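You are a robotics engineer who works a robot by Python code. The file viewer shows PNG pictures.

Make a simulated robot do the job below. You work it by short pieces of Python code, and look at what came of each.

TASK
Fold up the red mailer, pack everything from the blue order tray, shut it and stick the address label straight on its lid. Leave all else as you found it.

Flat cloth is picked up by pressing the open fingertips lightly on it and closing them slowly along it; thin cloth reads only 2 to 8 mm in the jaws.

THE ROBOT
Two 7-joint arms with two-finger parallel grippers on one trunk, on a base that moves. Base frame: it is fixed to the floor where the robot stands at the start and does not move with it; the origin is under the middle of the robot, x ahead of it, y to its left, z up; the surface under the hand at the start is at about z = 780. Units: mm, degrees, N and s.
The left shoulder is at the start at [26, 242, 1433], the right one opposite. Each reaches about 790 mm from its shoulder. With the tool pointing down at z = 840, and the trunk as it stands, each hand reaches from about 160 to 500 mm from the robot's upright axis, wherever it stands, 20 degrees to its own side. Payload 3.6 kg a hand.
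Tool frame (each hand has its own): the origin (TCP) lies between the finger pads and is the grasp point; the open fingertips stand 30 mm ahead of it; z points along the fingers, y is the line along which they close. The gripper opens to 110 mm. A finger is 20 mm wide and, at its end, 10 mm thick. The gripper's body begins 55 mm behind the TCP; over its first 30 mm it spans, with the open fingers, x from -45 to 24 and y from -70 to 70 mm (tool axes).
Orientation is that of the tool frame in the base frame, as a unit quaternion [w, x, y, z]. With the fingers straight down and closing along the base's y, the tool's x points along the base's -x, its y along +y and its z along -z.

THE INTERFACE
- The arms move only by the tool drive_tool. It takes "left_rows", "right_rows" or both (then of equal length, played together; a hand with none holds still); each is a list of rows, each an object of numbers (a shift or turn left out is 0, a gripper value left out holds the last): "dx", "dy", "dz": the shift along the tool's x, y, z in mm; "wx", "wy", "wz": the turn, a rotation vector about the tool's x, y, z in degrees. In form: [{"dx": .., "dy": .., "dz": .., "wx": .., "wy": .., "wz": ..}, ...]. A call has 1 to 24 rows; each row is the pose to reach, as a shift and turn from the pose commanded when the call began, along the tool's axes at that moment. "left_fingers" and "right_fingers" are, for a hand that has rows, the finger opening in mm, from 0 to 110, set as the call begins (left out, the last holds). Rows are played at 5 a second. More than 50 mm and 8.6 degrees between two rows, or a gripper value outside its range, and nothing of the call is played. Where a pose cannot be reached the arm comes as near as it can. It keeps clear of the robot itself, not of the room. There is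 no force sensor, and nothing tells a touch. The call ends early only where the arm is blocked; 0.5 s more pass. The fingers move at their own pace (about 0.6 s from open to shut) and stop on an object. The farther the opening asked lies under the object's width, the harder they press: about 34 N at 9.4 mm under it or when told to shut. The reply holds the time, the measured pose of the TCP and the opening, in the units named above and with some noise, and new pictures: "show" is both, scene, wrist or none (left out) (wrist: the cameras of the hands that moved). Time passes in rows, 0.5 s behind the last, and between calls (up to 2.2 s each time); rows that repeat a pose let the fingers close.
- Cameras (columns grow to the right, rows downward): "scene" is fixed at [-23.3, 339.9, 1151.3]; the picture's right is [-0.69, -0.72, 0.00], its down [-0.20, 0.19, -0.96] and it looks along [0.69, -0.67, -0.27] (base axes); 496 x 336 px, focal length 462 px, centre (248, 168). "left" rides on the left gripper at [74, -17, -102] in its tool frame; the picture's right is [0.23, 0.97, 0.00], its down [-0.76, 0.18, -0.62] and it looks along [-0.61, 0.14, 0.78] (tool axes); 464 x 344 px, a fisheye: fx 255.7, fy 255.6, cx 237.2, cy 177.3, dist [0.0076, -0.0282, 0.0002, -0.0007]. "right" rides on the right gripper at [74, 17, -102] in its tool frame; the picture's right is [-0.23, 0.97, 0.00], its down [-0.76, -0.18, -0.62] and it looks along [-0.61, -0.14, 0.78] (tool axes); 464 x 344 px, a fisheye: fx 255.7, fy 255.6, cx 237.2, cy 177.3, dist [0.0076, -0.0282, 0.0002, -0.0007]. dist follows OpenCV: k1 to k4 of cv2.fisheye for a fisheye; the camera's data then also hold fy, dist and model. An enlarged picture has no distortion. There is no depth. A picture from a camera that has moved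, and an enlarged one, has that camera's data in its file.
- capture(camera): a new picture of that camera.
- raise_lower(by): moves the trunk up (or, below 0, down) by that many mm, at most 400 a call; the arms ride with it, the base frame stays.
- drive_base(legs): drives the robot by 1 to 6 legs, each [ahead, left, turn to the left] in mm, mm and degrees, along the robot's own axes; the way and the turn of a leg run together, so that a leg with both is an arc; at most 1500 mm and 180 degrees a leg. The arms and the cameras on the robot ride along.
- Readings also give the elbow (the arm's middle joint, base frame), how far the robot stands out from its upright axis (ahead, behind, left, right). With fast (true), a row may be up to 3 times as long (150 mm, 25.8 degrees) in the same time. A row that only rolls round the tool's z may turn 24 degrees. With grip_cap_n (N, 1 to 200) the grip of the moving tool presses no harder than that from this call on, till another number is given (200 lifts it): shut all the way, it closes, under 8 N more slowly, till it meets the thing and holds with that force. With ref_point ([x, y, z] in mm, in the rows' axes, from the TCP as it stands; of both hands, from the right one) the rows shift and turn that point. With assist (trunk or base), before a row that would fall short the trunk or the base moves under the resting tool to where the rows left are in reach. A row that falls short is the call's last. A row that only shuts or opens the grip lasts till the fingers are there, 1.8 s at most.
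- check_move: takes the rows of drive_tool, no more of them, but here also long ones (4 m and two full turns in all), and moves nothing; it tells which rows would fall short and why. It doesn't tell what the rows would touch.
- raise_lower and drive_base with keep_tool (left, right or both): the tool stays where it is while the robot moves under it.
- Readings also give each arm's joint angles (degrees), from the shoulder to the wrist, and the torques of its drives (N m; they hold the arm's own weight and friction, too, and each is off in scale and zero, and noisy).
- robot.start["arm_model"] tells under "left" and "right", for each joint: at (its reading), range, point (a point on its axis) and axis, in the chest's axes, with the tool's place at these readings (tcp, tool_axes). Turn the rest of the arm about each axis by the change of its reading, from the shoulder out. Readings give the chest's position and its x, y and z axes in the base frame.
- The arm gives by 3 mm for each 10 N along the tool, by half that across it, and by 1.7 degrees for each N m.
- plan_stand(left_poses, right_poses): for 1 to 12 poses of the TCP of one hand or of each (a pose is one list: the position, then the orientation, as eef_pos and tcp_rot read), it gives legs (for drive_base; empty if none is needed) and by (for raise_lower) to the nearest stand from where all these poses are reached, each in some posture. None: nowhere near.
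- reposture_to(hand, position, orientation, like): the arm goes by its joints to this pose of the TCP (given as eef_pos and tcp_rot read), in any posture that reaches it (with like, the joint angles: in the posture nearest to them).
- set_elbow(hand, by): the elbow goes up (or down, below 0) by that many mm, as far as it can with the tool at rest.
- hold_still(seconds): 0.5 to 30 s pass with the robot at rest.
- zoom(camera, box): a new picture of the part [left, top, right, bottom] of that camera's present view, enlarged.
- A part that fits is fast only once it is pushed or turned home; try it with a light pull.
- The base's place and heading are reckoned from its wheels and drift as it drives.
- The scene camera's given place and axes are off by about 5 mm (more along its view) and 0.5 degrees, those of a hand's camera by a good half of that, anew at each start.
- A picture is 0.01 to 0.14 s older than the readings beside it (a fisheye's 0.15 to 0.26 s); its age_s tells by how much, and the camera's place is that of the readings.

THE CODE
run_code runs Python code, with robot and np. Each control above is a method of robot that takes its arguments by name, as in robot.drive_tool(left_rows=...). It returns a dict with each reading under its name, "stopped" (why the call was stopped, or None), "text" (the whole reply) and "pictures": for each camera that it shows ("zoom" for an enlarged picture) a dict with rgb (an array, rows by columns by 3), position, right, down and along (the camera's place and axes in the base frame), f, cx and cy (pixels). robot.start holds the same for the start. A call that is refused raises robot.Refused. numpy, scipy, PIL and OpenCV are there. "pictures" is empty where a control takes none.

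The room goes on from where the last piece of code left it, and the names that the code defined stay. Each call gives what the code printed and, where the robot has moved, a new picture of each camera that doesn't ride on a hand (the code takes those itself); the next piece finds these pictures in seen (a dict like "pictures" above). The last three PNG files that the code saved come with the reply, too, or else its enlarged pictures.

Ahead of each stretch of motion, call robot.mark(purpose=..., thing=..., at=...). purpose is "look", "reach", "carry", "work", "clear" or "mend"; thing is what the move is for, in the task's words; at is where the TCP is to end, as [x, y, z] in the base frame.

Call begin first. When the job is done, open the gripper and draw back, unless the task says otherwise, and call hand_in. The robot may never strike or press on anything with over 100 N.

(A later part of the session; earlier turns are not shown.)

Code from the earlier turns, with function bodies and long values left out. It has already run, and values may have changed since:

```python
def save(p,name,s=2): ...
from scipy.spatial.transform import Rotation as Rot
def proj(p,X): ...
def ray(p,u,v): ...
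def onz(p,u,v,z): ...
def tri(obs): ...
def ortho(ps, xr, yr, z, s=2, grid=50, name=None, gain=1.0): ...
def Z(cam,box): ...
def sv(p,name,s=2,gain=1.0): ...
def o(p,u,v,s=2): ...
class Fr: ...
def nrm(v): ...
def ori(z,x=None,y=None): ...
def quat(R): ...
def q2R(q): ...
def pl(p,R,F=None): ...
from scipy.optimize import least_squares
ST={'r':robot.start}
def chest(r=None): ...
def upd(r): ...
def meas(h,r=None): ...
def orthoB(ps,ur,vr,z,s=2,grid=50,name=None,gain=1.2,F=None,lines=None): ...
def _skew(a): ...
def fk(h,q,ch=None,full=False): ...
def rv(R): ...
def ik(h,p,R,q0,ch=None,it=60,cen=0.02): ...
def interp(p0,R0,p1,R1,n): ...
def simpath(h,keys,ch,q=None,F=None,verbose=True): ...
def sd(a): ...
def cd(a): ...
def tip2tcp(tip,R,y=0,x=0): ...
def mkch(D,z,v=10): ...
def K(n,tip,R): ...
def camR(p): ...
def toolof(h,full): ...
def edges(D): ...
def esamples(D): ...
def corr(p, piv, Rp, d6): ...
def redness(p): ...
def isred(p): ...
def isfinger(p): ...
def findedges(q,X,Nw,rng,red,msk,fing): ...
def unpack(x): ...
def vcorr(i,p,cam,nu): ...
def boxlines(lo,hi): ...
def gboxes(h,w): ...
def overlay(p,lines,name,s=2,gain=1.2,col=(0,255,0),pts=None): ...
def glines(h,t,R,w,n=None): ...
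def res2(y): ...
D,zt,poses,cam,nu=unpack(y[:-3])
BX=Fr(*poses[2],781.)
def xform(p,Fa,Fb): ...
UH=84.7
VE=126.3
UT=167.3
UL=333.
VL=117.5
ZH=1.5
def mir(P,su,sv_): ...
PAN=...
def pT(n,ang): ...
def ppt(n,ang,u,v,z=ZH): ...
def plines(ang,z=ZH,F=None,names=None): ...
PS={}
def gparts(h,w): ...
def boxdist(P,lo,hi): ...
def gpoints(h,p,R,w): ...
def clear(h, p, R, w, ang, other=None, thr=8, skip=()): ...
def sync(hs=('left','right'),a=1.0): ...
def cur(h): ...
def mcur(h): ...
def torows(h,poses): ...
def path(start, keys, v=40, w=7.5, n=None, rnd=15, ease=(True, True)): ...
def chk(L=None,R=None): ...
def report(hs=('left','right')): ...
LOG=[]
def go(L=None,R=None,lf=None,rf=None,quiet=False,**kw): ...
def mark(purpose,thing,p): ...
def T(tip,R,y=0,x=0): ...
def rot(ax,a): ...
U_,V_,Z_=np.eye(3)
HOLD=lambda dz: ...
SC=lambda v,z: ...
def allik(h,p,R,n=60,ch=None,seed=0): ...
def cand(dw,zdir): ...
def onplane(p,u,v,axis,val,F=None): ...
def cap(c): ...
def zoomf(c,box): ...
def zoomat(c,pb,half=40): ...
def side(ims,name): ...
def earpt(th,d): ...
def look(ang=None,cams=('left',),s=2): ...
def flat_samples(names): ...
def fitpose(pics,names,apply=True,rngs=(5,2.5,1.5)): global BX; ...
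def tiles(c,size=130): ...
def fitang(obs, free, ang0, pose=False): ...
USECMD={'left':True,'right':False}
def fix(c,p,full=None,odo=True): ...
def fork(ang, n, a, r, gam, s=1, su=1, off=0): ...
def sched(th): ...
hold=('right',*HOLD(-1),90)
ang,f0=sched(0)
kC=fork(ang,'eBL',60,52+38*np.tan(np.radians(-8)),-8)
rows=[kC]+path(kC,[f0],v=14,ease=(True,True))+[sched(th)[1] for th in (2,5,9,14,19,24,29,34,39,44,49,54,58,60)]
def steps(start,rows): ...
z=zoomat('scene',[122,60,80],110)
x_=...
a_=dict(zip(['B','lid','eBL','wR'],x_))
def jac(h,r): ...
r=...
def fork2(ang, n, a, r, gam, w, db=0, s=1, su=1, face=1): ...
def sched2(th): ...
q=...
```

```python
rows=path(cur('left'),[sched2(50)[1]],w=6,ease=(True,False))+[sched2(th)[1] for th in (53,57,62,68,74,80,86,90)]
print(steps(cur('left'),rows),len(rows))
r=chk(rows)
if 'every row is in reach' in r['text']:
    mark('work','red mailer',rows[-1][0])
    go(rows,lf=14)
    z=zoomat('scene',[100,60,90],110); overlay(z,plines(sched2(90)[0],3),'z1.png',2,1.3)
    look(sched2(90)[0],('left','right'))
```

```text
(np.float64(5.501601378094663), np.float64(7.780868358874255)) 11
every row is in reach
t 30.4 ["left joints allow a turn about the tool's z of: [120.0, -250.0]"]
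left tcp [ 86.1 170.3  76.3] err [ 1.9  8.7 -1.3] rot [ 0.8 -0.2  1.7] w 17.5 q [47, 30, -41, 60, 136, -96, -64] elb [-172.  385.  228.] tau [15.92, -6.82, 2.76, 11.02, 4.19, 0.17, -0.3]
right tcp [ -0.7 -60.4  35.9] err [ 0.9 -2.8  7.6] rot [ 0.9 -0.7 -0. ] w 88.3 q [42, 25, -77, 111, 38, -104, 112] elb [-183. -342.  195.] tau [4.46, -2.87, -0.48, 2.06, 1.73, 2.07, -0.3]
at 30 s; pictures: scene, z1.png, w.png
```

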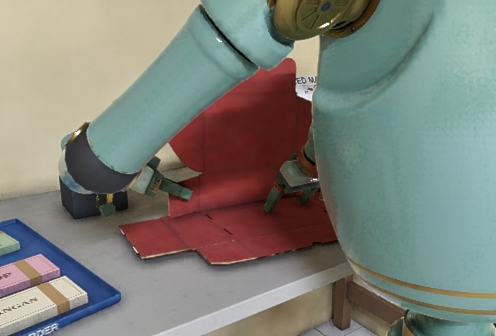

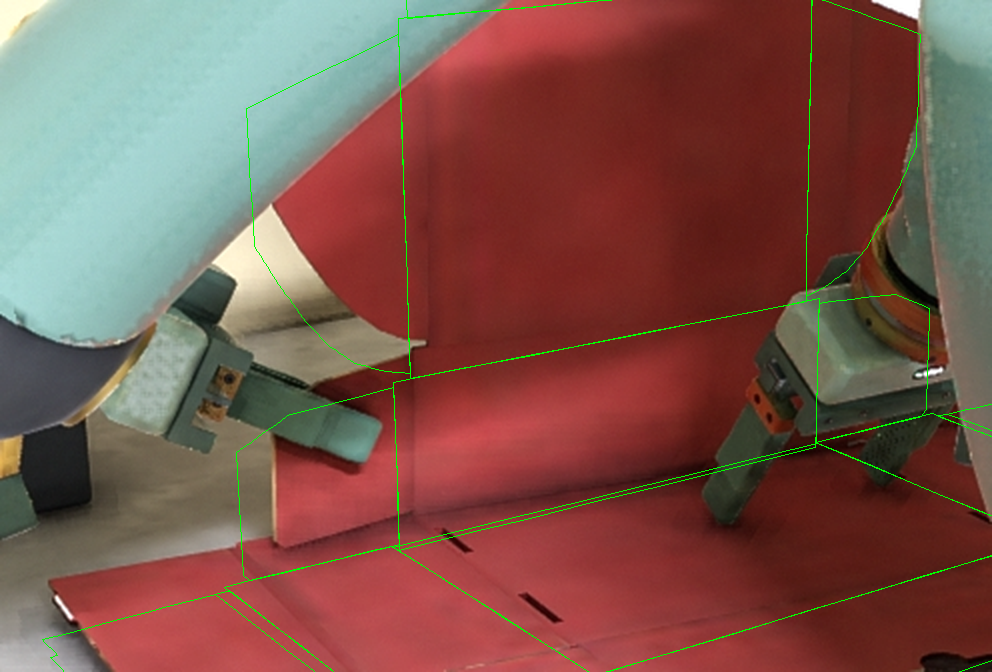

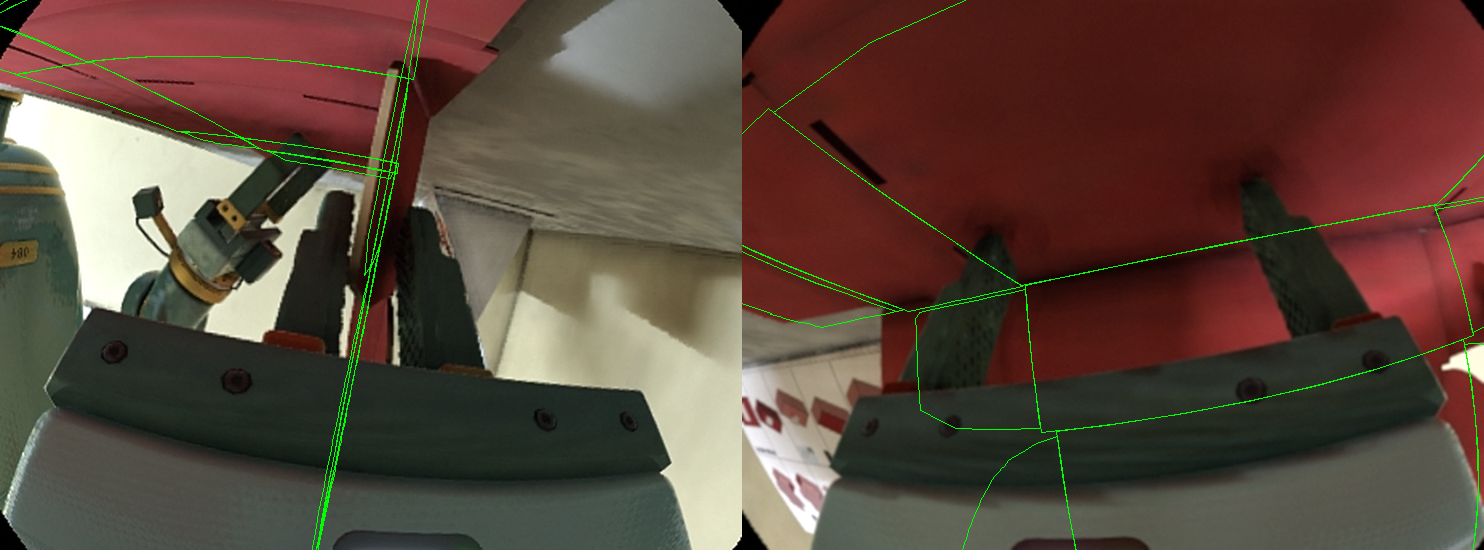

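```python
p,R=cur('left'); ps=(p+np.array([0,6,0]),R)
mark('mend','red mailer',ps[0])
go([(p+np.array([0,3,0]),R),ps,ps],lf=80)
USECMD['left']=True
z=zoomat('scene',[100,60,90],110); overlay(z,plines({'B':70},3),'z1.png',2,1.3)
look({'B':70},('left','right'))
```

```text
t 31.2 ["left joints allow a turn about the tool's z of: [120.0, -250.0]"]
left tcp [ 86.  167.6  78.8] err [1.7 0.1 1.2] rot [ 0.2  0.  -0. ] w 80.5 q [48, 29, -42, 59, 138, -98, -64] elb [-167.  381.  227.] tau [14.2, 1.8, 3.63, 4.27, 0.92, -0.14, -0.08]
right tcp [ -3.6 -57.5  32.4] err [-1.9  0.1  4.1] rot [ 0.  -0.3  0.1] w 90.0 q [42, 24, -78, 110, 38, -105, 112] elb [-184. -340.  187.] tau [7.77, 0.21, 2.5, 2.48, 0.49, 0.6, 0.08]
at 31 s; pictures: scene, z1.png, w.png
```

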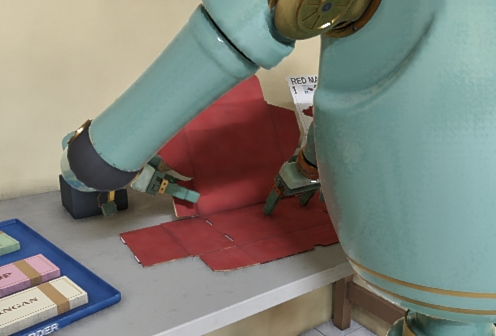

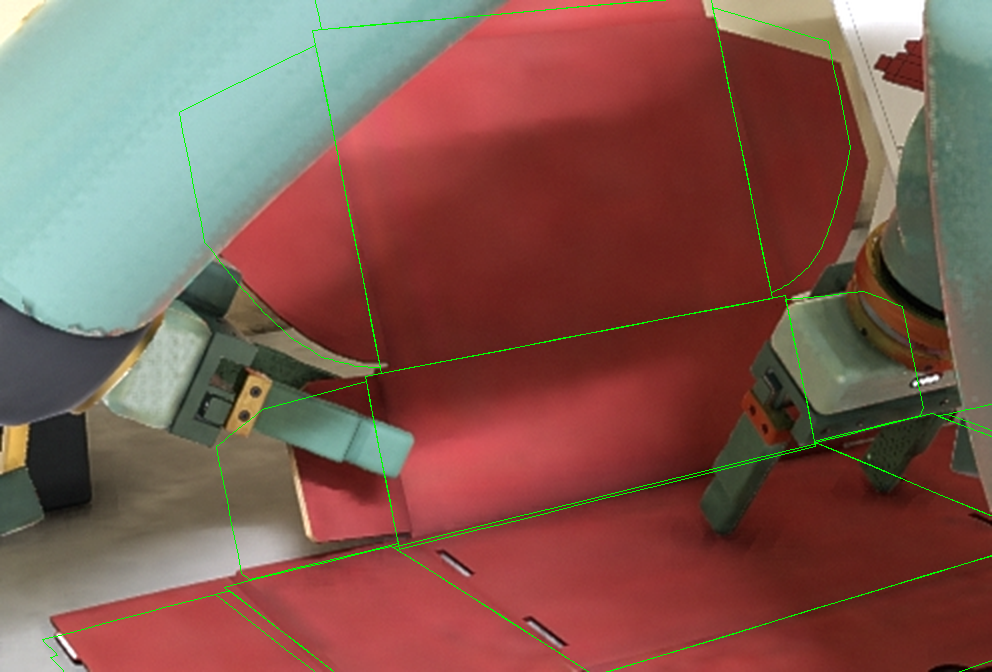

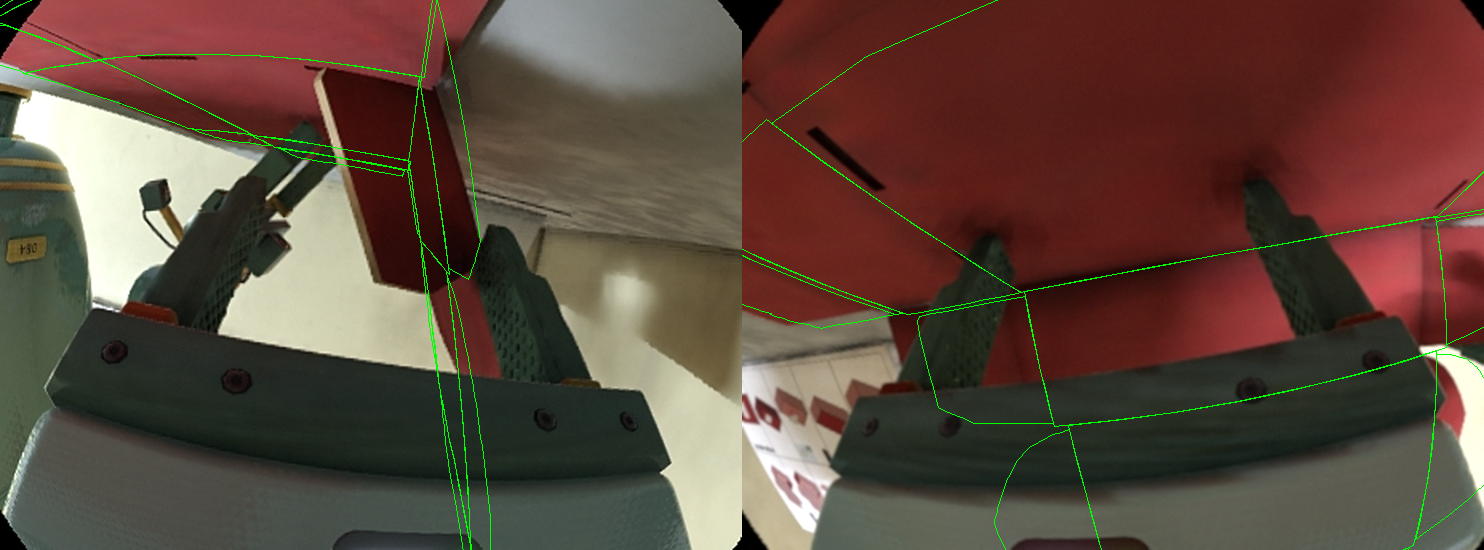

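```python
zw=cap('left')
x_=fitang([(z,452/2,563/2,'floor',(44.6,121.9,3)),(z,545/2,631/2,'floor',(-44.6,121.9,3)),(z,52/2,617/2,'iL',(78.4,299.6,3)),(z,706/2,16/2,'lid',(UL,-VL,3)),(z,840/2,62/2,'wR',(301,-191.5,3)),(z,867/2,160/2,'wR',(241,-191.5,3)),(z,386/2,365/2,'lid',(170,VL,3)),(z,314/2,535/2,'eBL',(91,205.2,3)),(z,293/2,446/2,'eBL',(149.2,205.2,3))],['B','lid','eBL','wR'],{'B':70,'eBL':28},pose=True)
def setpose(du,dv,dy):
    global BX
    o_=BX.w([du,dv,0]); BX=Fr(o_[0],o_[1],BX.yaw+dy,BX.o[2])
setpose(*x_[-3:])
ALLF=['iL','iR','floor','F','eFL','eFR']
fitpose(tiles('scene'),ALLF,True)
ANG=dict(zip(['B','lid','eBL','wR'],x_[:4]))
overlay(z,plines(ANG,3),'z1.png',2,1.3); look(ANG,('left','right'))
```

```text
{'B': 69.8, 'lid': -12.3, 'eBL': 35.6, 'wR': 0.1, 'du': -2.2, 'dv': -1.8, 'dyaw': -4.0} res [ 0.6  0.9  2.9  2.   2.7  1.4  3.7  7.7 10.4]
n [12, 41, 11, 51, 8, 27] med 0.23 shift [ 0.2 -1.4] dyaw -0.79
at 31 s; pictures: z1.png, w.png
```

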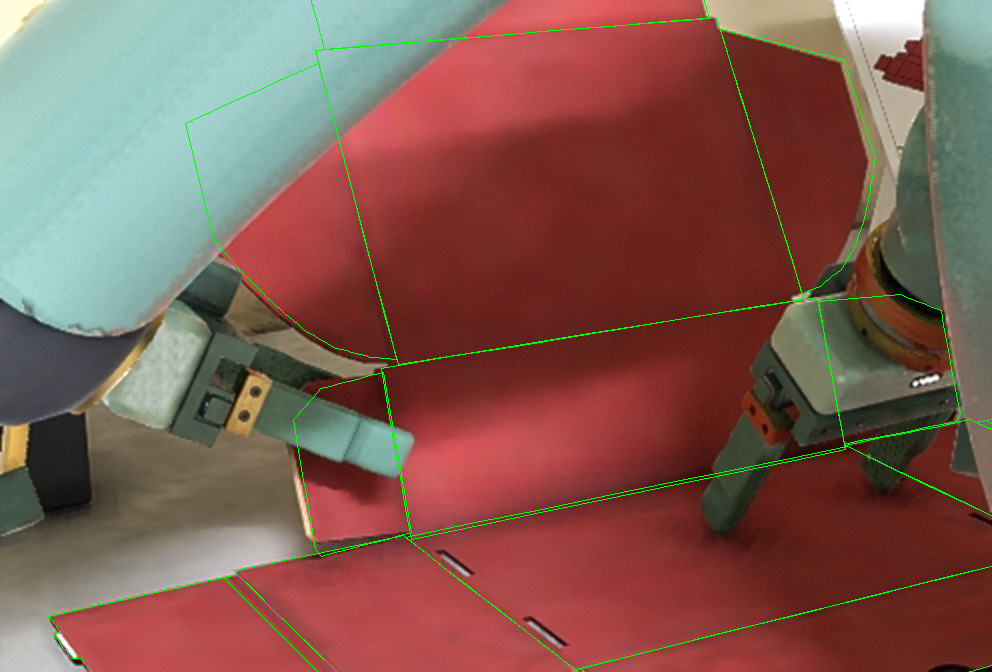

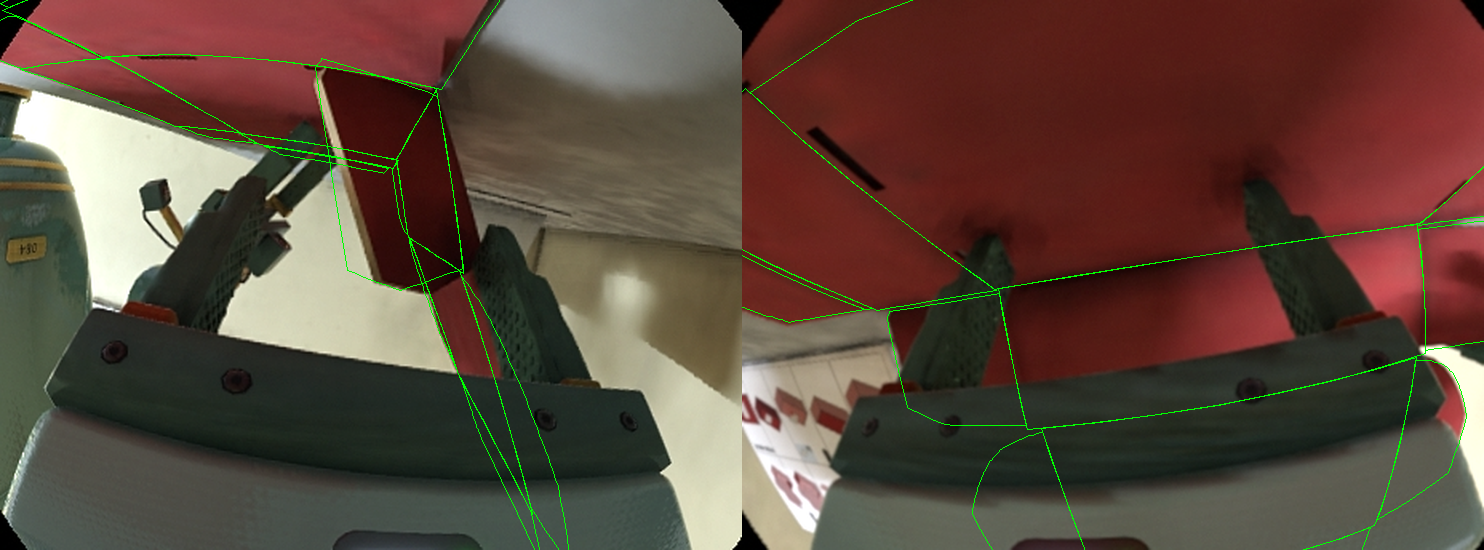

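```python
zl_=zoomf('left',[170,20,330,200]); overlay(zl_,[],'z1.png',2,1.8)
zs_=zoomat('scene',[100,140,45],40); overlay(zs_,[],'z2.png',2,1.6)
```

```text
at 31 s; pictures: z1.png, z2.png
```

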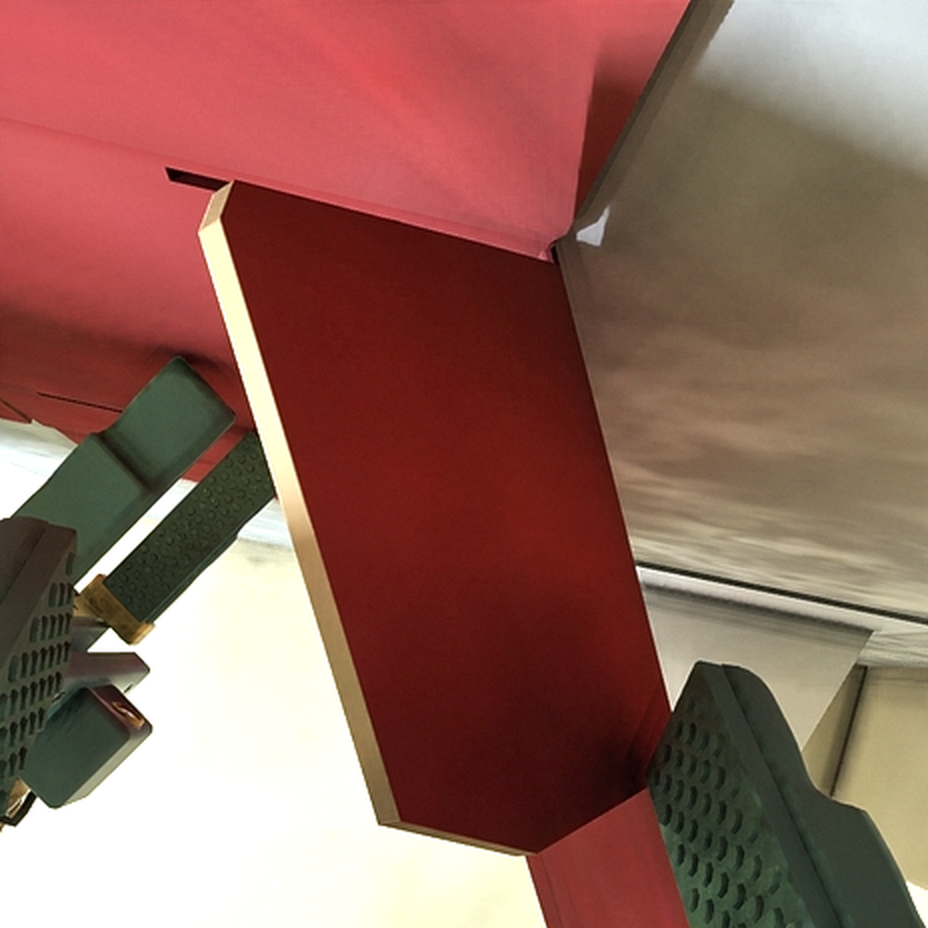

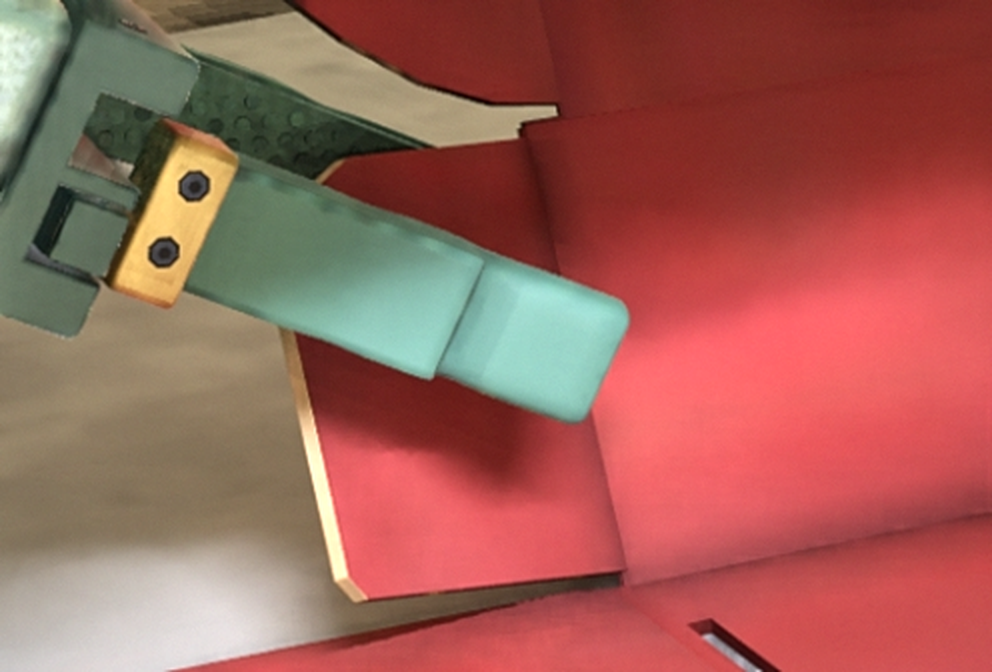

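```python
def fitH(obs,free,ang0):
    global ZH
    z0=ZH
    def rs(x):
        global ZH
        a=dict(ang0); a.update(zip(free,x)); ZH=x[-2]; out=[]
        for p,u,v,n,pt in obs:
            pt=(pt[0],pt[1],3 if pt[2]>1 else 3-x[-1])
            X=BX.w(ppt(n,a,*pt)); d=ray(p,u,v); e=X-p['position']; out+=list((e-d*(e@d))*(1 if np.linalg.norm(e)<300 else 0.5))
        return np.array(out)
    s=least_squares(rs,[ang0.get(k,0) for k in free]+[1.5,3]); ZH=z0
    print(dict(zip(free+['ZH','th'],s.x.round(1).tolist())),np.linalg.norm(s.fun.reshape(-1,3),axis=1).round(1))
def ob(p,u,v,n,*pt): return (p,u/2,v/2,n,pt)
obs=[ob(zl_,379,823,'eBL',149.2,205.6,3),ob(zl_,400,822,'eBL',149.2,205.6,0),ob(zl_,199,231,'eBL',91.5,205.6,3),ob(zl_,219,222,'eBL',91.5,205.6,0),ob(zl_,234,182,'eBL',87.6,202,0),ob(zl_,540,852,'eBL',161.4,180,0),
 ob(zs_,347,574,'eBL',91.5,205.6,3),ob(zs_,368,598,'eBL',87.6,202,3),ob(zs_,521,123,'B',UT,VE,3),ob(zs_,344,157,'eBL',161.4,180,3),ob(zs_,556,106,'lid',170,VL,3),
 ob(z,706,16,'lid',UL,-VL,3),ob(z,840,62,'wR',301,-191.5,3),ob(z,867,160,'wR',241,-191.5,3)]
fitH(obs,['B','lid','eBL'],{'B':65,'eBL':35})
for a,b in ((obs[2],obs[6]),): print(BX.l(tri([a[:3],b[:3]])[0]),tri([a[:3],b[:3]])[1])
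```

```text
{'B': 63.1, 'lid': -4.1, 'eBL': 35.3, 'ZH': 1.1, 'th': 2.8} [0.4 0.3 1.5 1.4 1.3 0.7 1.  0.8 0.5 1.  0.7 2.  0.6 0.4]
[ 45.  191.1  29.5] [1.4481657970257544, 1.4481657970258028]
at 31 s; pictures: none, as the robot has not moved
```

```python
ANG={'B':63,'lid':-4,'eBL':35}
def grB(th,a=-3,r=60,g=29): return fork({'B':th},'eBL',a,r,g,off=0.5)
hold=('right',*mcur('right'),90)
q=np.array(ST['r']['left_joint angles'])
p1=path(cur('left'),[grB(76)],v=15,w=6)
for ps in p1: print(ps[0].round(),clear('left',*ps,80,ANG,thr=6))
for th in (76,90,100,110,114,118):
    ps=grB(th); q,e,ea,P=ik('left',BX.w(ps[0]),BX.R@ps[1],q,it=150)
    print(th,ps[0].round(),round(e,1),q.round(),clear('left',*ps,3,{'B':th},other=hold,thr=10),clear('right',*hold[1:],{'B':th,'lid':4},skip=('f+','f-'),thr=20))
chk(p1+[grB(th) for th in range(80,119,5)])
```

```text
[ 75. 174.  77.] {('f+', 'eBL'): 2.5}
[ 82. 168.  76.] {('f+', 'eBL'): 4.7}
[ 92. 159.  75.] {}
[100. 153.  74.] {}
[103. 150.  74.] {}
76 [103. 150.  74.] 0.0 [  53.   16.  -33.   41.  131. -109.  -50.] {('f+', 'B'): 0.3, ('f-', 'B'): -0.3, ('f+', 'eBL'): 0.3, ('f-', 'eBL'): -0.3, ('f+', 'wL'): 8.5, ('f-', 'wL'): 8.4, ('plug', 'wL'): 1.7} {}
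90 [ 85. 150.  76.] 0.0 [  42.   21.  -27.   62.  123. -101.  -57.] {('f+', 'B'): 0.3, ('f-', 'B'): -0.3, ('f+', 'eBL'): 0.3, ('f-', 'eBL'): -0.3, ('f+', 'wL'): 8.5, ('f-', 'wL'): 8.4, ('plug', 'wL'): 1.7} {}
100 [ 72. 150.  75.] 0.0 [ 35.  22. -22.  71. 118. -96. -65.] {('f+', 'B'): 0.3, ('f-', 'B'): -0.3, ('f+', 'eBL'): 0.3, ('f-', 'eBL'): -0.3, ('f+', 'wL'): 8.5, ('f-', 'wL'): 8.4, ('plug', 'wL'): 1.7} {}
110 [ 59. 150.  72.] 0.0 [ 28.  21. -17.  78. 114. -92. -74.] {('f+', 'B'): 0.3, ('f-', 'B'): -0.3, ('f+', 'eBL'): 0.3, ('f-', 'eBL'): -0.3, ('f+', 'wL'): 8.5, ('f-', 'wL'): 8.4, ('plug', 'wL'): 1.7} {}
114 [ 55. 150.  70.] 0.0 [ 26.  20. -15.  80. 112. -91. -78.] {('f+', 'B'): 0.3, ('f-', 'B'): -0.3, ('f+', 'eBL'): 0.3, ('f-', 'eBL'): -0.3, ('cam', 'iL'): 9.4, ('f+', 'wL'): 8.5, ('f-', 'wL'): 8.4, ('plug', 'wL'): 1.7} {}
118 [ 50. 150.  67.] 0.0 [ 23.  20. -13.  82. 111. -90. -83.] {('f+', 'B'): 0.3, ('f-', 'B'): -0.3, ('f+', 'eBL'): 0.3, ('f-', 'eBL'): -0.3, ('cam', 'iL'): 6.2, ('f+', 'wL'): 8.5, ('f-', 'wL'): 8.4, ('plug', 'wL'): 1.7, ('cam', 'table'): 9.2} {('plug', 'lid'): 15.2}
every row is in reach
at 31 s; pictures: scene
```

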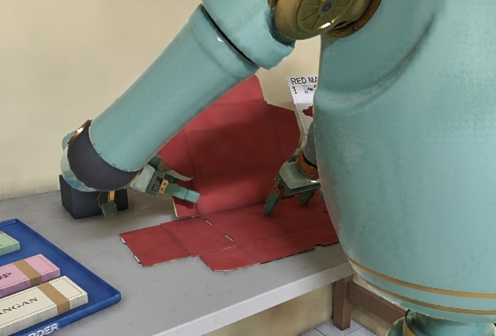

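```python
def glines2(h,w,pose=None):
    p,R=pose or mcur(h); return [BX.w(L@R.T+p) for n,b in gparts(h,w) if n in ('plug','cam','body','f+','f-') for L in boxlines(*b)]
zz=zoomat('left',mcur('right')[0]-mcur('right')[1][:,2]*70,70); a=overlay(zz,glines2('right',90),None,1.6,1.3)
zz2=zoomat('scene',mcur('left')[0]-mcur('left')[1][:,2]*70,50); b=overlay(zz2,glines2('left',80),None,1.6,1.3)
side([a,b],'z1.png')
```

```text
at 31 s; pictures: z1.png
```

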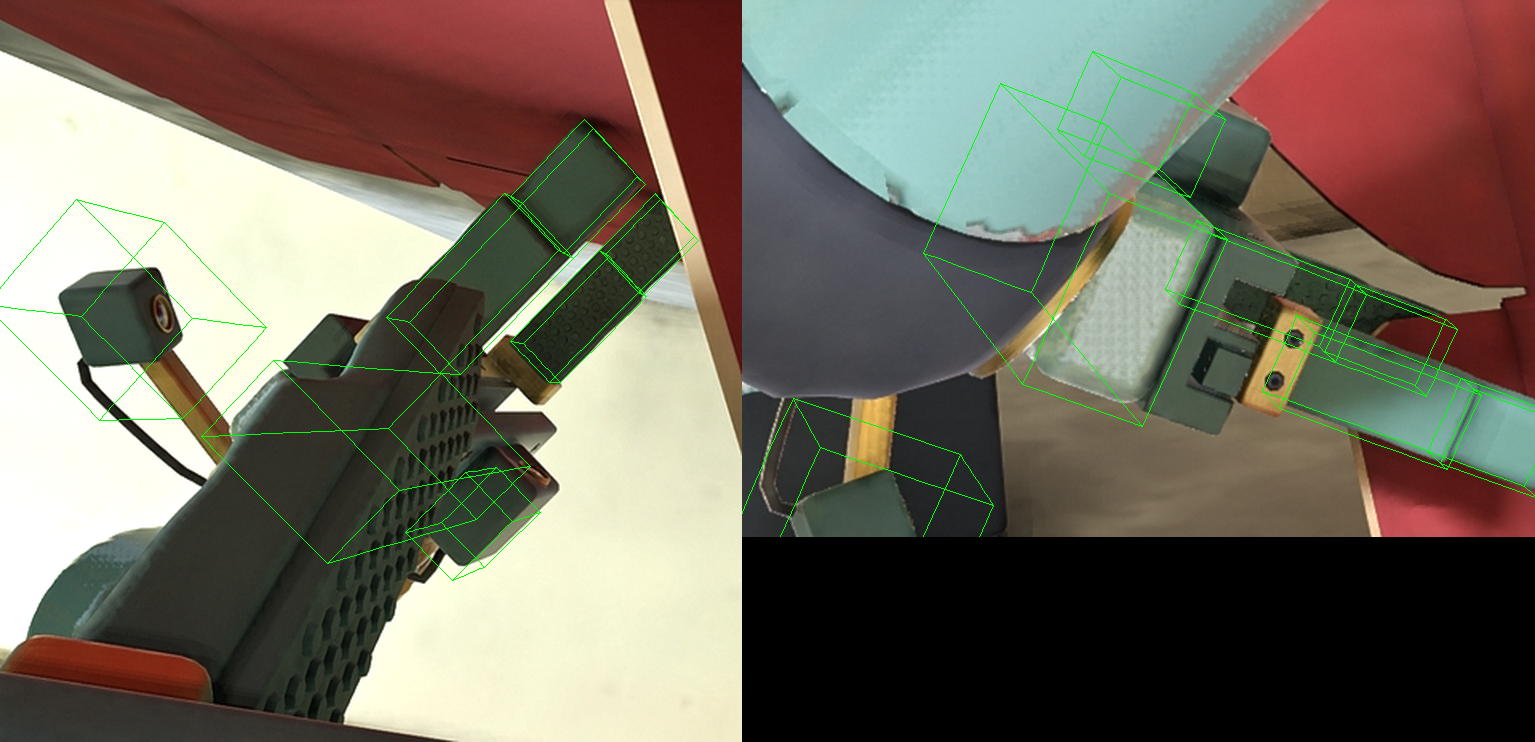

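```python
def gparts(h,w):
    B=gboxes(h,w)[:-1]; names=['f+','f+','m+','f-','f-','m-','rail','body','ring','wrist']
    cy=-19 if h=='left' else 19
    B.append(((63,cy-15,-128),(97,cy+15,-96))); names.append('cam')
    B.append(((-45,-20,-98),(-24,20,-65))); names.append('plug')
    B.append(((-20,-w/2-16,-69),(20,w/2+16,-56))); names.append('rail')
    return list(zip(names,B))
for a,r,g in ((2,56,26),(4,56,26),(4,58,25),(6,58,26)):
    print(a,r,g,[clear('left',*grB(th,a,r,g),3,{'B':th},thr=12,skip=('f+','f-')) for th in (90,116)])
```

```text
2 56 26 [{('m+', 'eBL'): 8.0, ('m-', 'eBL'): 8.0, ('rail', 'eBL'): 11.0, ('plug', 'wL'): 9.5}, {('m+', 'eBL'): 8.0, ('m-', 'eBL'): 8.0, ('rail', 'eBL'): 11.0, ('cam', 'iL'): 5.6, ('plug', 'wL'): 9.5, ('cam', 'table'): 8.3}]
4 56 26 [{('m+', 'eBL'): 8.8, ('m-', 'eBL'): 8.7, ('plug', 'wL'): 11.2}, {('m+', 'eBL'): 8.8, ('m-', 'eBL'): 8.7, ('cam', 'iL'): 5.4, ('plug', 'wL'): 11.2, ('cam', 'table'): 8.3}]
4 58 25 [{('m+', 'eBL'): 9.6, ('m-', 'eBL'): 9.6}, {('m+', 'eBL'): 9.6, ('m-', 'eBL'): 9.6, ('cam', 'iL'): 4.7, ('cam', 'table'): 7.7}]
6 58 26 [{('m+', 'eBL'): 11.5, ('m-', 'eBL'): 11.4, ('plug', 'wL'): 12.0}, {('m+', 'eBL'): 11.5, ('m-', 'eBL'): 11.4, ('cam', 'iL'): 7.6, ('plug', 'wL'): 12.0, ('cam', 'table'): 10.1}]
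at 31 s; pictures: none, as the robot has not moved
```

```python
def grB(th): return fork({'B':th},'eBL',4,58,27,off=0.5)
p1=path(cur('left'),[grB(76)],v=15,w=6)
mark('work','red mailer',grB(114)[0])
go(p1,quiet=True)
go([grB(76)],lf=0,grip_cap_n=25)
USECMD['left']=False
z=zoomat('scene',[100,100,60],70); overlay(z,plines({'B':76},3),'z1.png',2,1.3)
look({'B':76},('left',))
```

```text
t 35.6 ["left joints allow a turn about the tool's z of: [120.0, -230.0]"]
left tcp [102.5 157.4  71.5] err [0.2 0.4 0.6] rot [0.2 0.1 0.2] w 2.4 q [56, 20, -45, 39, 142, -104, -55] elb [-152.  329.  248.] tau [16.23, 1.42, 2.98, 4.51, 0.72, 0.04, -0.03]
right tcp [  5.  -54.6  32.4] err [ 0.  -0.5  4.1] rot [ 0.  -0.3  0.1] w 89.8 q [42, 24, -78, 110, 38, -105, 112] elb [-157. -351.  192.] tau [7.56, 0.66, 2.25, 2.5, 0.46, 0.66, 0.1]
at 36 s; pictures: scene, z1.png, w.png
```

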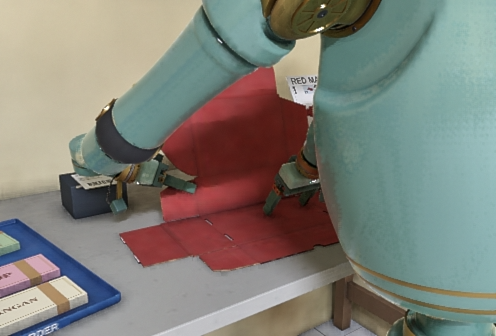

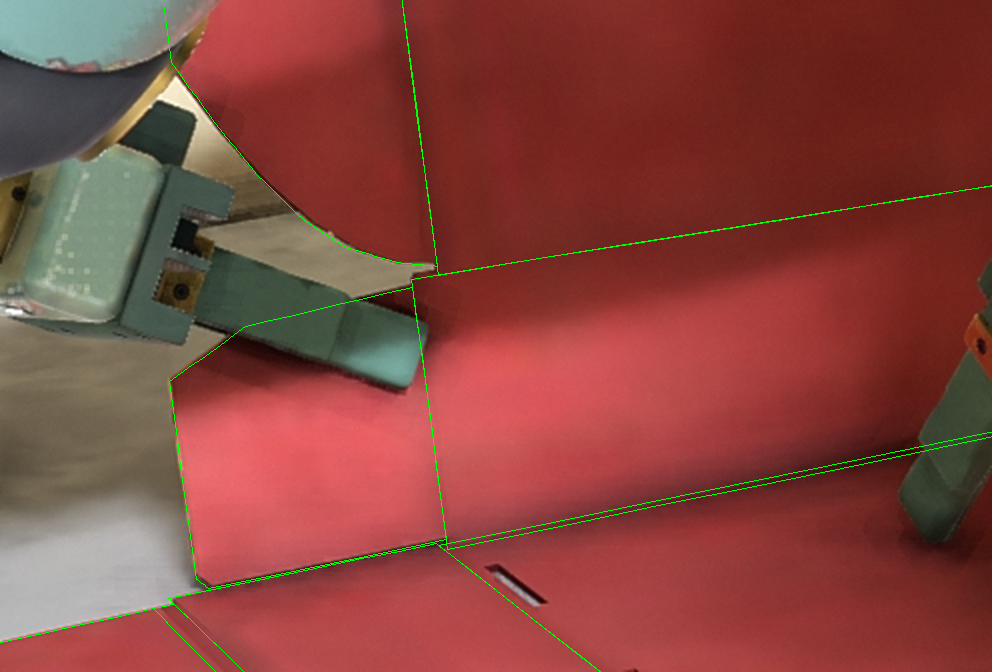

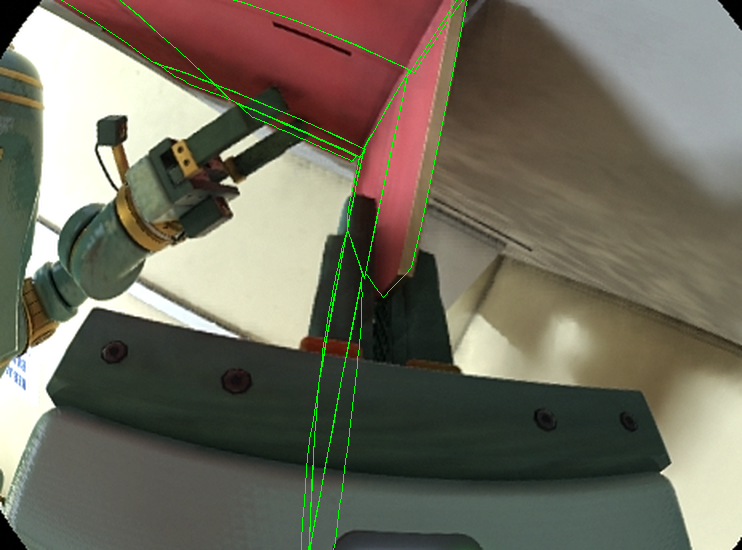

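```python
rows=[grB(th) for th in (78,82,88,94,100,106,111,114)]
go(rows)
z=zoomat('scene',[60,100,90],100); overlay(z,plines({'B':114},3),'z1.png',2,1.3)
look({'B':114},('left',))
```

```text
t 37.7 ["left joints allow a turn about the tool's z of: [90.0, -290.0]"]
left tcp [ 55.9 158.1  68.6] err [0.1 1.  1.6] rot [0.3 0.4 0.2] w 2.6 q [32, 32, -32, 78, 124, -76, -87] elb [-262.  381.  190.] tau [12.91, 2.62, 3.67, 5.46, 1.04, 0.25, -0.15]
right tcp [  5.2 -54.7  32.4] err [ 0.2 -0.5  4.1] rot [-0.  -0.3 -0.1] w 89.8 q [42, 24, -78, 110, 38, -105, 112] elb [-154. -349.  191.] tau [7.25, -0.01, 2.29, 2.47, 0.59, 0.39, 0.09]
at 38 s; pictures: scene, z1.png, w.png
```

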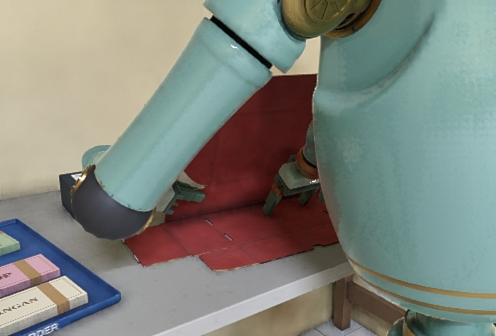

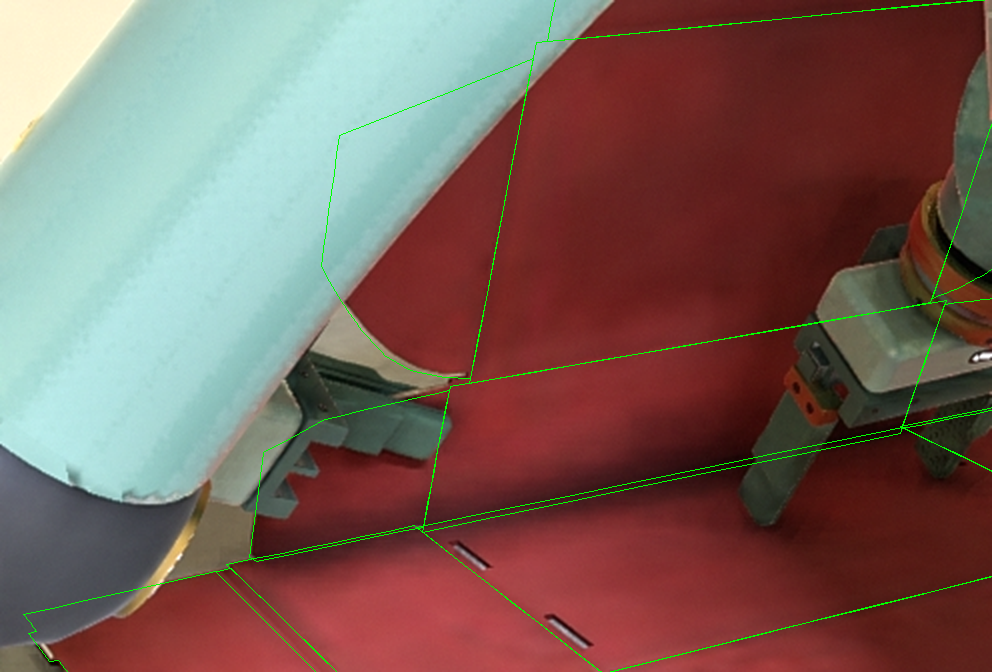

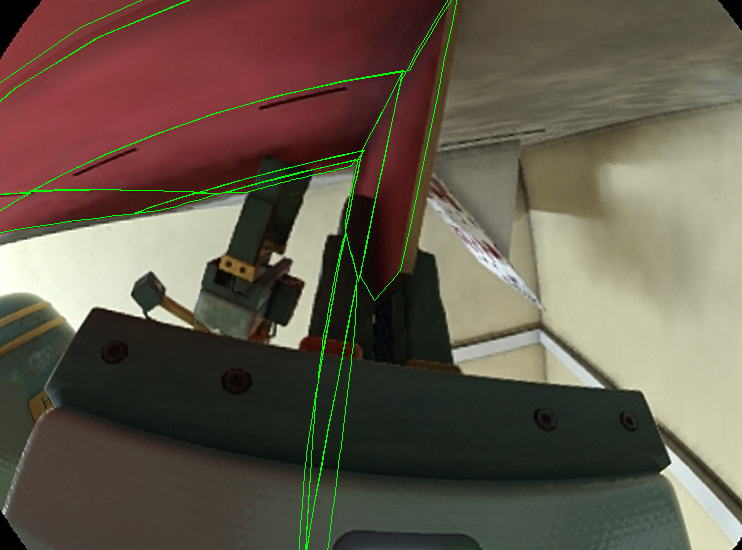

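```python
go([grB(th) for th in (112,107,101,95,91,90)],quiet=True)
go([grB(90)]*2,lf=60)
USECMD['left']=True
z=zoomat('scene',[60,60,110],120); overlay(z,plines({'B':90},3),'z1.png',2,1.3)
zl_=zoomf('left',[150,0,330,180]) if cap('left') else None; overlay(zl_,plines({'B':90},0,names=['B','eBL','floor']),'z2.png',2,1.6)
```

```text
t 40.2 ["left joints allow a turn about the tool's z of: [120.0, -250.0]"]
left tcp [ 85.6 157.2  72.8] err [ 0.6  0.2 -0.3] rot [ 0.1  0.4 -0.4] w 60.1 q [47, 27, -42, 58, 135, -92, -65] elb [-194.  362.  222.] tau [15.59, 2.51, 3.95, 4.87, 1.02, 0.22, -0.01]
right tcp [  5.2 -54.7  32.4] err [ 0.2 -0.5  4.1] rot [ 0.  -0.3  0.1] w 89.8 q [42, 24, -78, 110, 38, -105, 112] elb [-155. -348.  191.] tau [7.46, 0.51, 2.11, 2.42, 0.54, 0.45, 0.11]
at 40 s; pictures: scene, z1.png, z2.png
```

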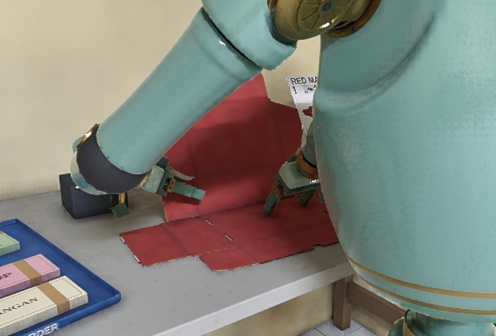

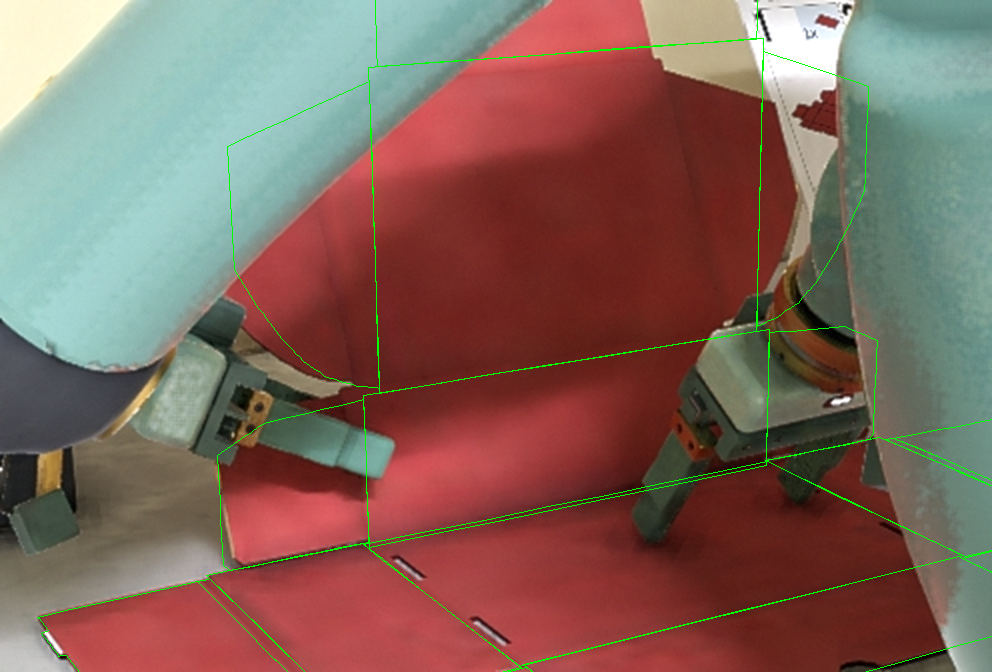

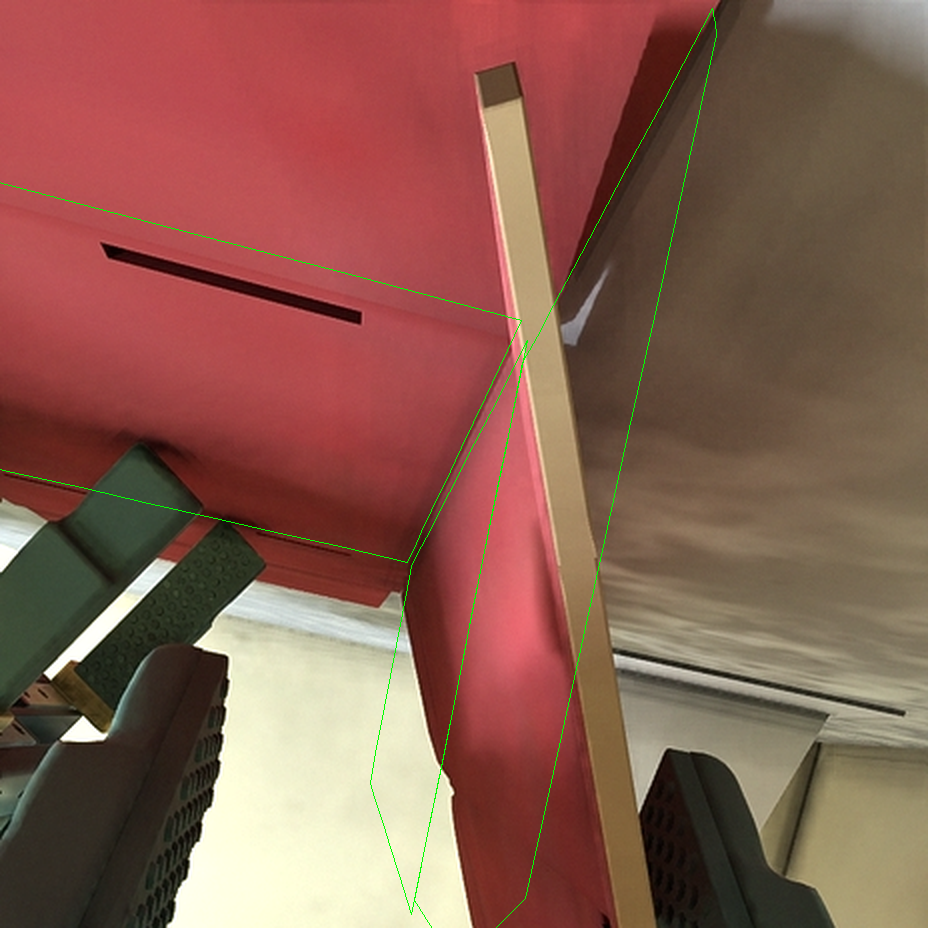

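```python
obs=[ob(zl_,475,73,'eBL',87.6,202,3),ob(zl_,515,62,'eBL',87.6,202,0),ob(zl_,484,108,'eBL',91.5,205.6,3),ob(zl_,522,97,'eBL',91.5,205.6,0),ob(z,661,59,'lid',UL,-VL,3),ob(z,773,102,'wR',301,-191.5,3),ob(z,351,384,'lid',170,VL,3),ob(zl_,452,790,'B',UT,-VE,3)]
x_=fitang(obs[:-1],['B','lid','eBL'],{'B':68,'eBL':15})
ANG=dict(zip(['B','lid','eBL'],x_)); print(clear('left',*cur('left'),60,ANG))
overlay(zoomf('left',[220,110,340,240]),plines(ANG,0,names=['B','eBL']),'z2.png',2,1.6)
overlay(cap('left'),plines(ANG,0),'z1.png',2,1.4)
```

```text
{'B': 64.2, 'lid': 1.3, 'eBL': 11.4} res [0.2 0.2 0.2 0.3 0.4 0.5 0.3]
{('f+', 'B'): -1.8, ('f+', 'eBL'): -3.0, ('f+', 'wL'): 6.3}
at 40 s; pictures: z2.png, z1.png
```

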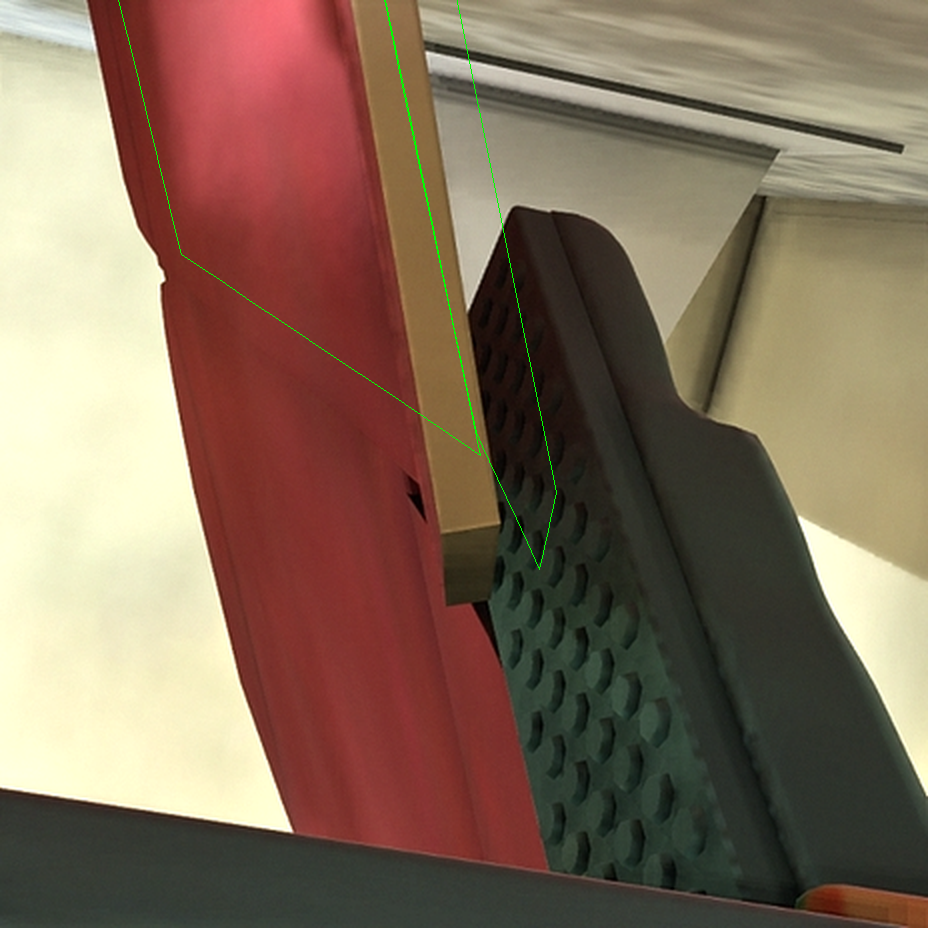

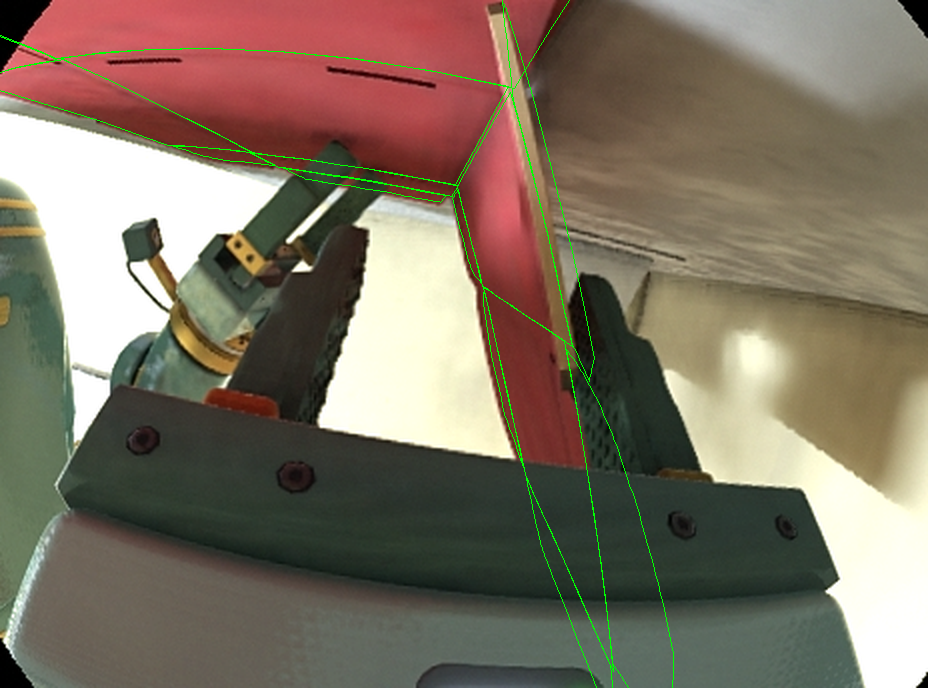

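```python
TB=Fr(*poses[2],781.)   # table-fixed frame for obstacles
OBST={'stand':((195,215,0),(345,340,76))}
for i in range(9): OBST['card%d'%i]=((150+0.58*30*i,-725,30*i),(340,-288,30*i+30))
def clear(h,p,R,w,ang,other=None,thr=8,skip=()):
    res={}; G=gparts(h,w)
    for n in PAN:
        Rp,tp=pT(n,ang); Q=((PS[n]@Rp.T+tp)-p)@R
        for gn,(lo,hi) in G:
            d=boxdist(Q,lo,hi).min()-1.5
            if d<thr: res[gn,n]=min(res.get((gn,n),99),round(float(d),1))
    for gn,Q in gpoints(h,p,R,w):
        if Q[:,2].min()<thr: res[gn,'table']=min(res.get((gn,'table'),99),round(float(Q[:,2].min()),1))
        Qt=TB.l(BX.w(Q))
        for on,(lo,hi) in OBST.items():
            d=boxdist(Qt,lo,hi).min()
            if d<thr+5: res[gn,on]=round(float(d),1)
        if other:
            Qo=(Q-other[1])@other[2]
            for on,(lo,hi) in gparts(other[0],other[3]):
                d=boxdist(Qo,lo,hi).min()
                if d<thr+12: res[gn,'other '+on]=min(res.get((gn,'other '+on),99),round(float(d),1))
    return {k:v for k,v in res.items() if k[0] not in skip and k[1] not in skip}
def clearpath(h,rows,w,ang,**kw):
    for i,ps in enumerate(rows):
        c=clear(h,*ps,w,ang,**kw)
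        if c: print(i,ps[0].round(),c)
p,R=cur('right'); tipR=p+R@np.array([10,0,30]); print(tipR)
Rv=R@Rot.from_rotvec([0,np.radians(33),0]).as_matrix(); 
if Rv[2,2]>-0.9: Rv=R@Rot.from_rotvec([0,np.radians(-33),0]).as_matrix()
print(Rv.round(2))
def about(tip,R0,R1,n,x=0,y=0,dz=0):
    w=rv(R0.T@R1); ts=(1-np.cos(np.pi*np.arange(1,n+1)/n))/2
    return [T(tip+np.array([0,0,dz*t]),R0@Rot.from_rotvec(w*t).as_matrix(),y,x) for t in ts]
RF=rot(V_,-2.5)@ori([0,0,-1],x=[0,1,0]); 
SF=lambda u,z,w=110,R=None: T([u,70,z],RF if R is None else R,y=-w/2)
print(SF(-172,0),SF(-172,0)[0]+RF@[0,55,30])
p,R=cur('left'); k1=(p-R[:,2]*75,R); k2=(np.array([-10,215,120.]),rot(U_,20)@R)
plf=path(cur('left'),[k1,k2,SF(-173,45),SF(-173,22)],rnd=40)
pr=about(tipR,cur('right')[1],Rv,8,x=10,dz=-0.5); pr=[cur('right')]*3+pr
print(len(plf)); clearpath('left',plf,110,{'B':55,'eBL':12},other=('right',*pr[-1],90)); chk(plf,pr)
print(clear('right',*pr[-1],90,{'F':160,'B':70}))
```

```text
[ 14.  -53.4  -2. ]
[[-1.  -0.1  0. ]
 [-0.1  1.   0. ]
 [-0.   0.  -1. ]]
(array([-118.4,   70. ,   32.4]), array([[ 0.,  1.,  0.],
       [ 1.,  0.,  0.],
       [ 0.,  0., -1.]])) [-62.1  70.    4.8]
13
0 [ 85. 169.  79.] {('f+', 'wL'): -0.5}
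1 [ 85. 192.  91.] {('f+', 'wL'): 1.6}
every row is in reach
{('f+', 'floor'): -5.2, ('f-', 'floor'): -4.7, ('f+', 'table'): -2.5, ('f-', 'table'): -2.5}
at 40 s; pictures: scene
```

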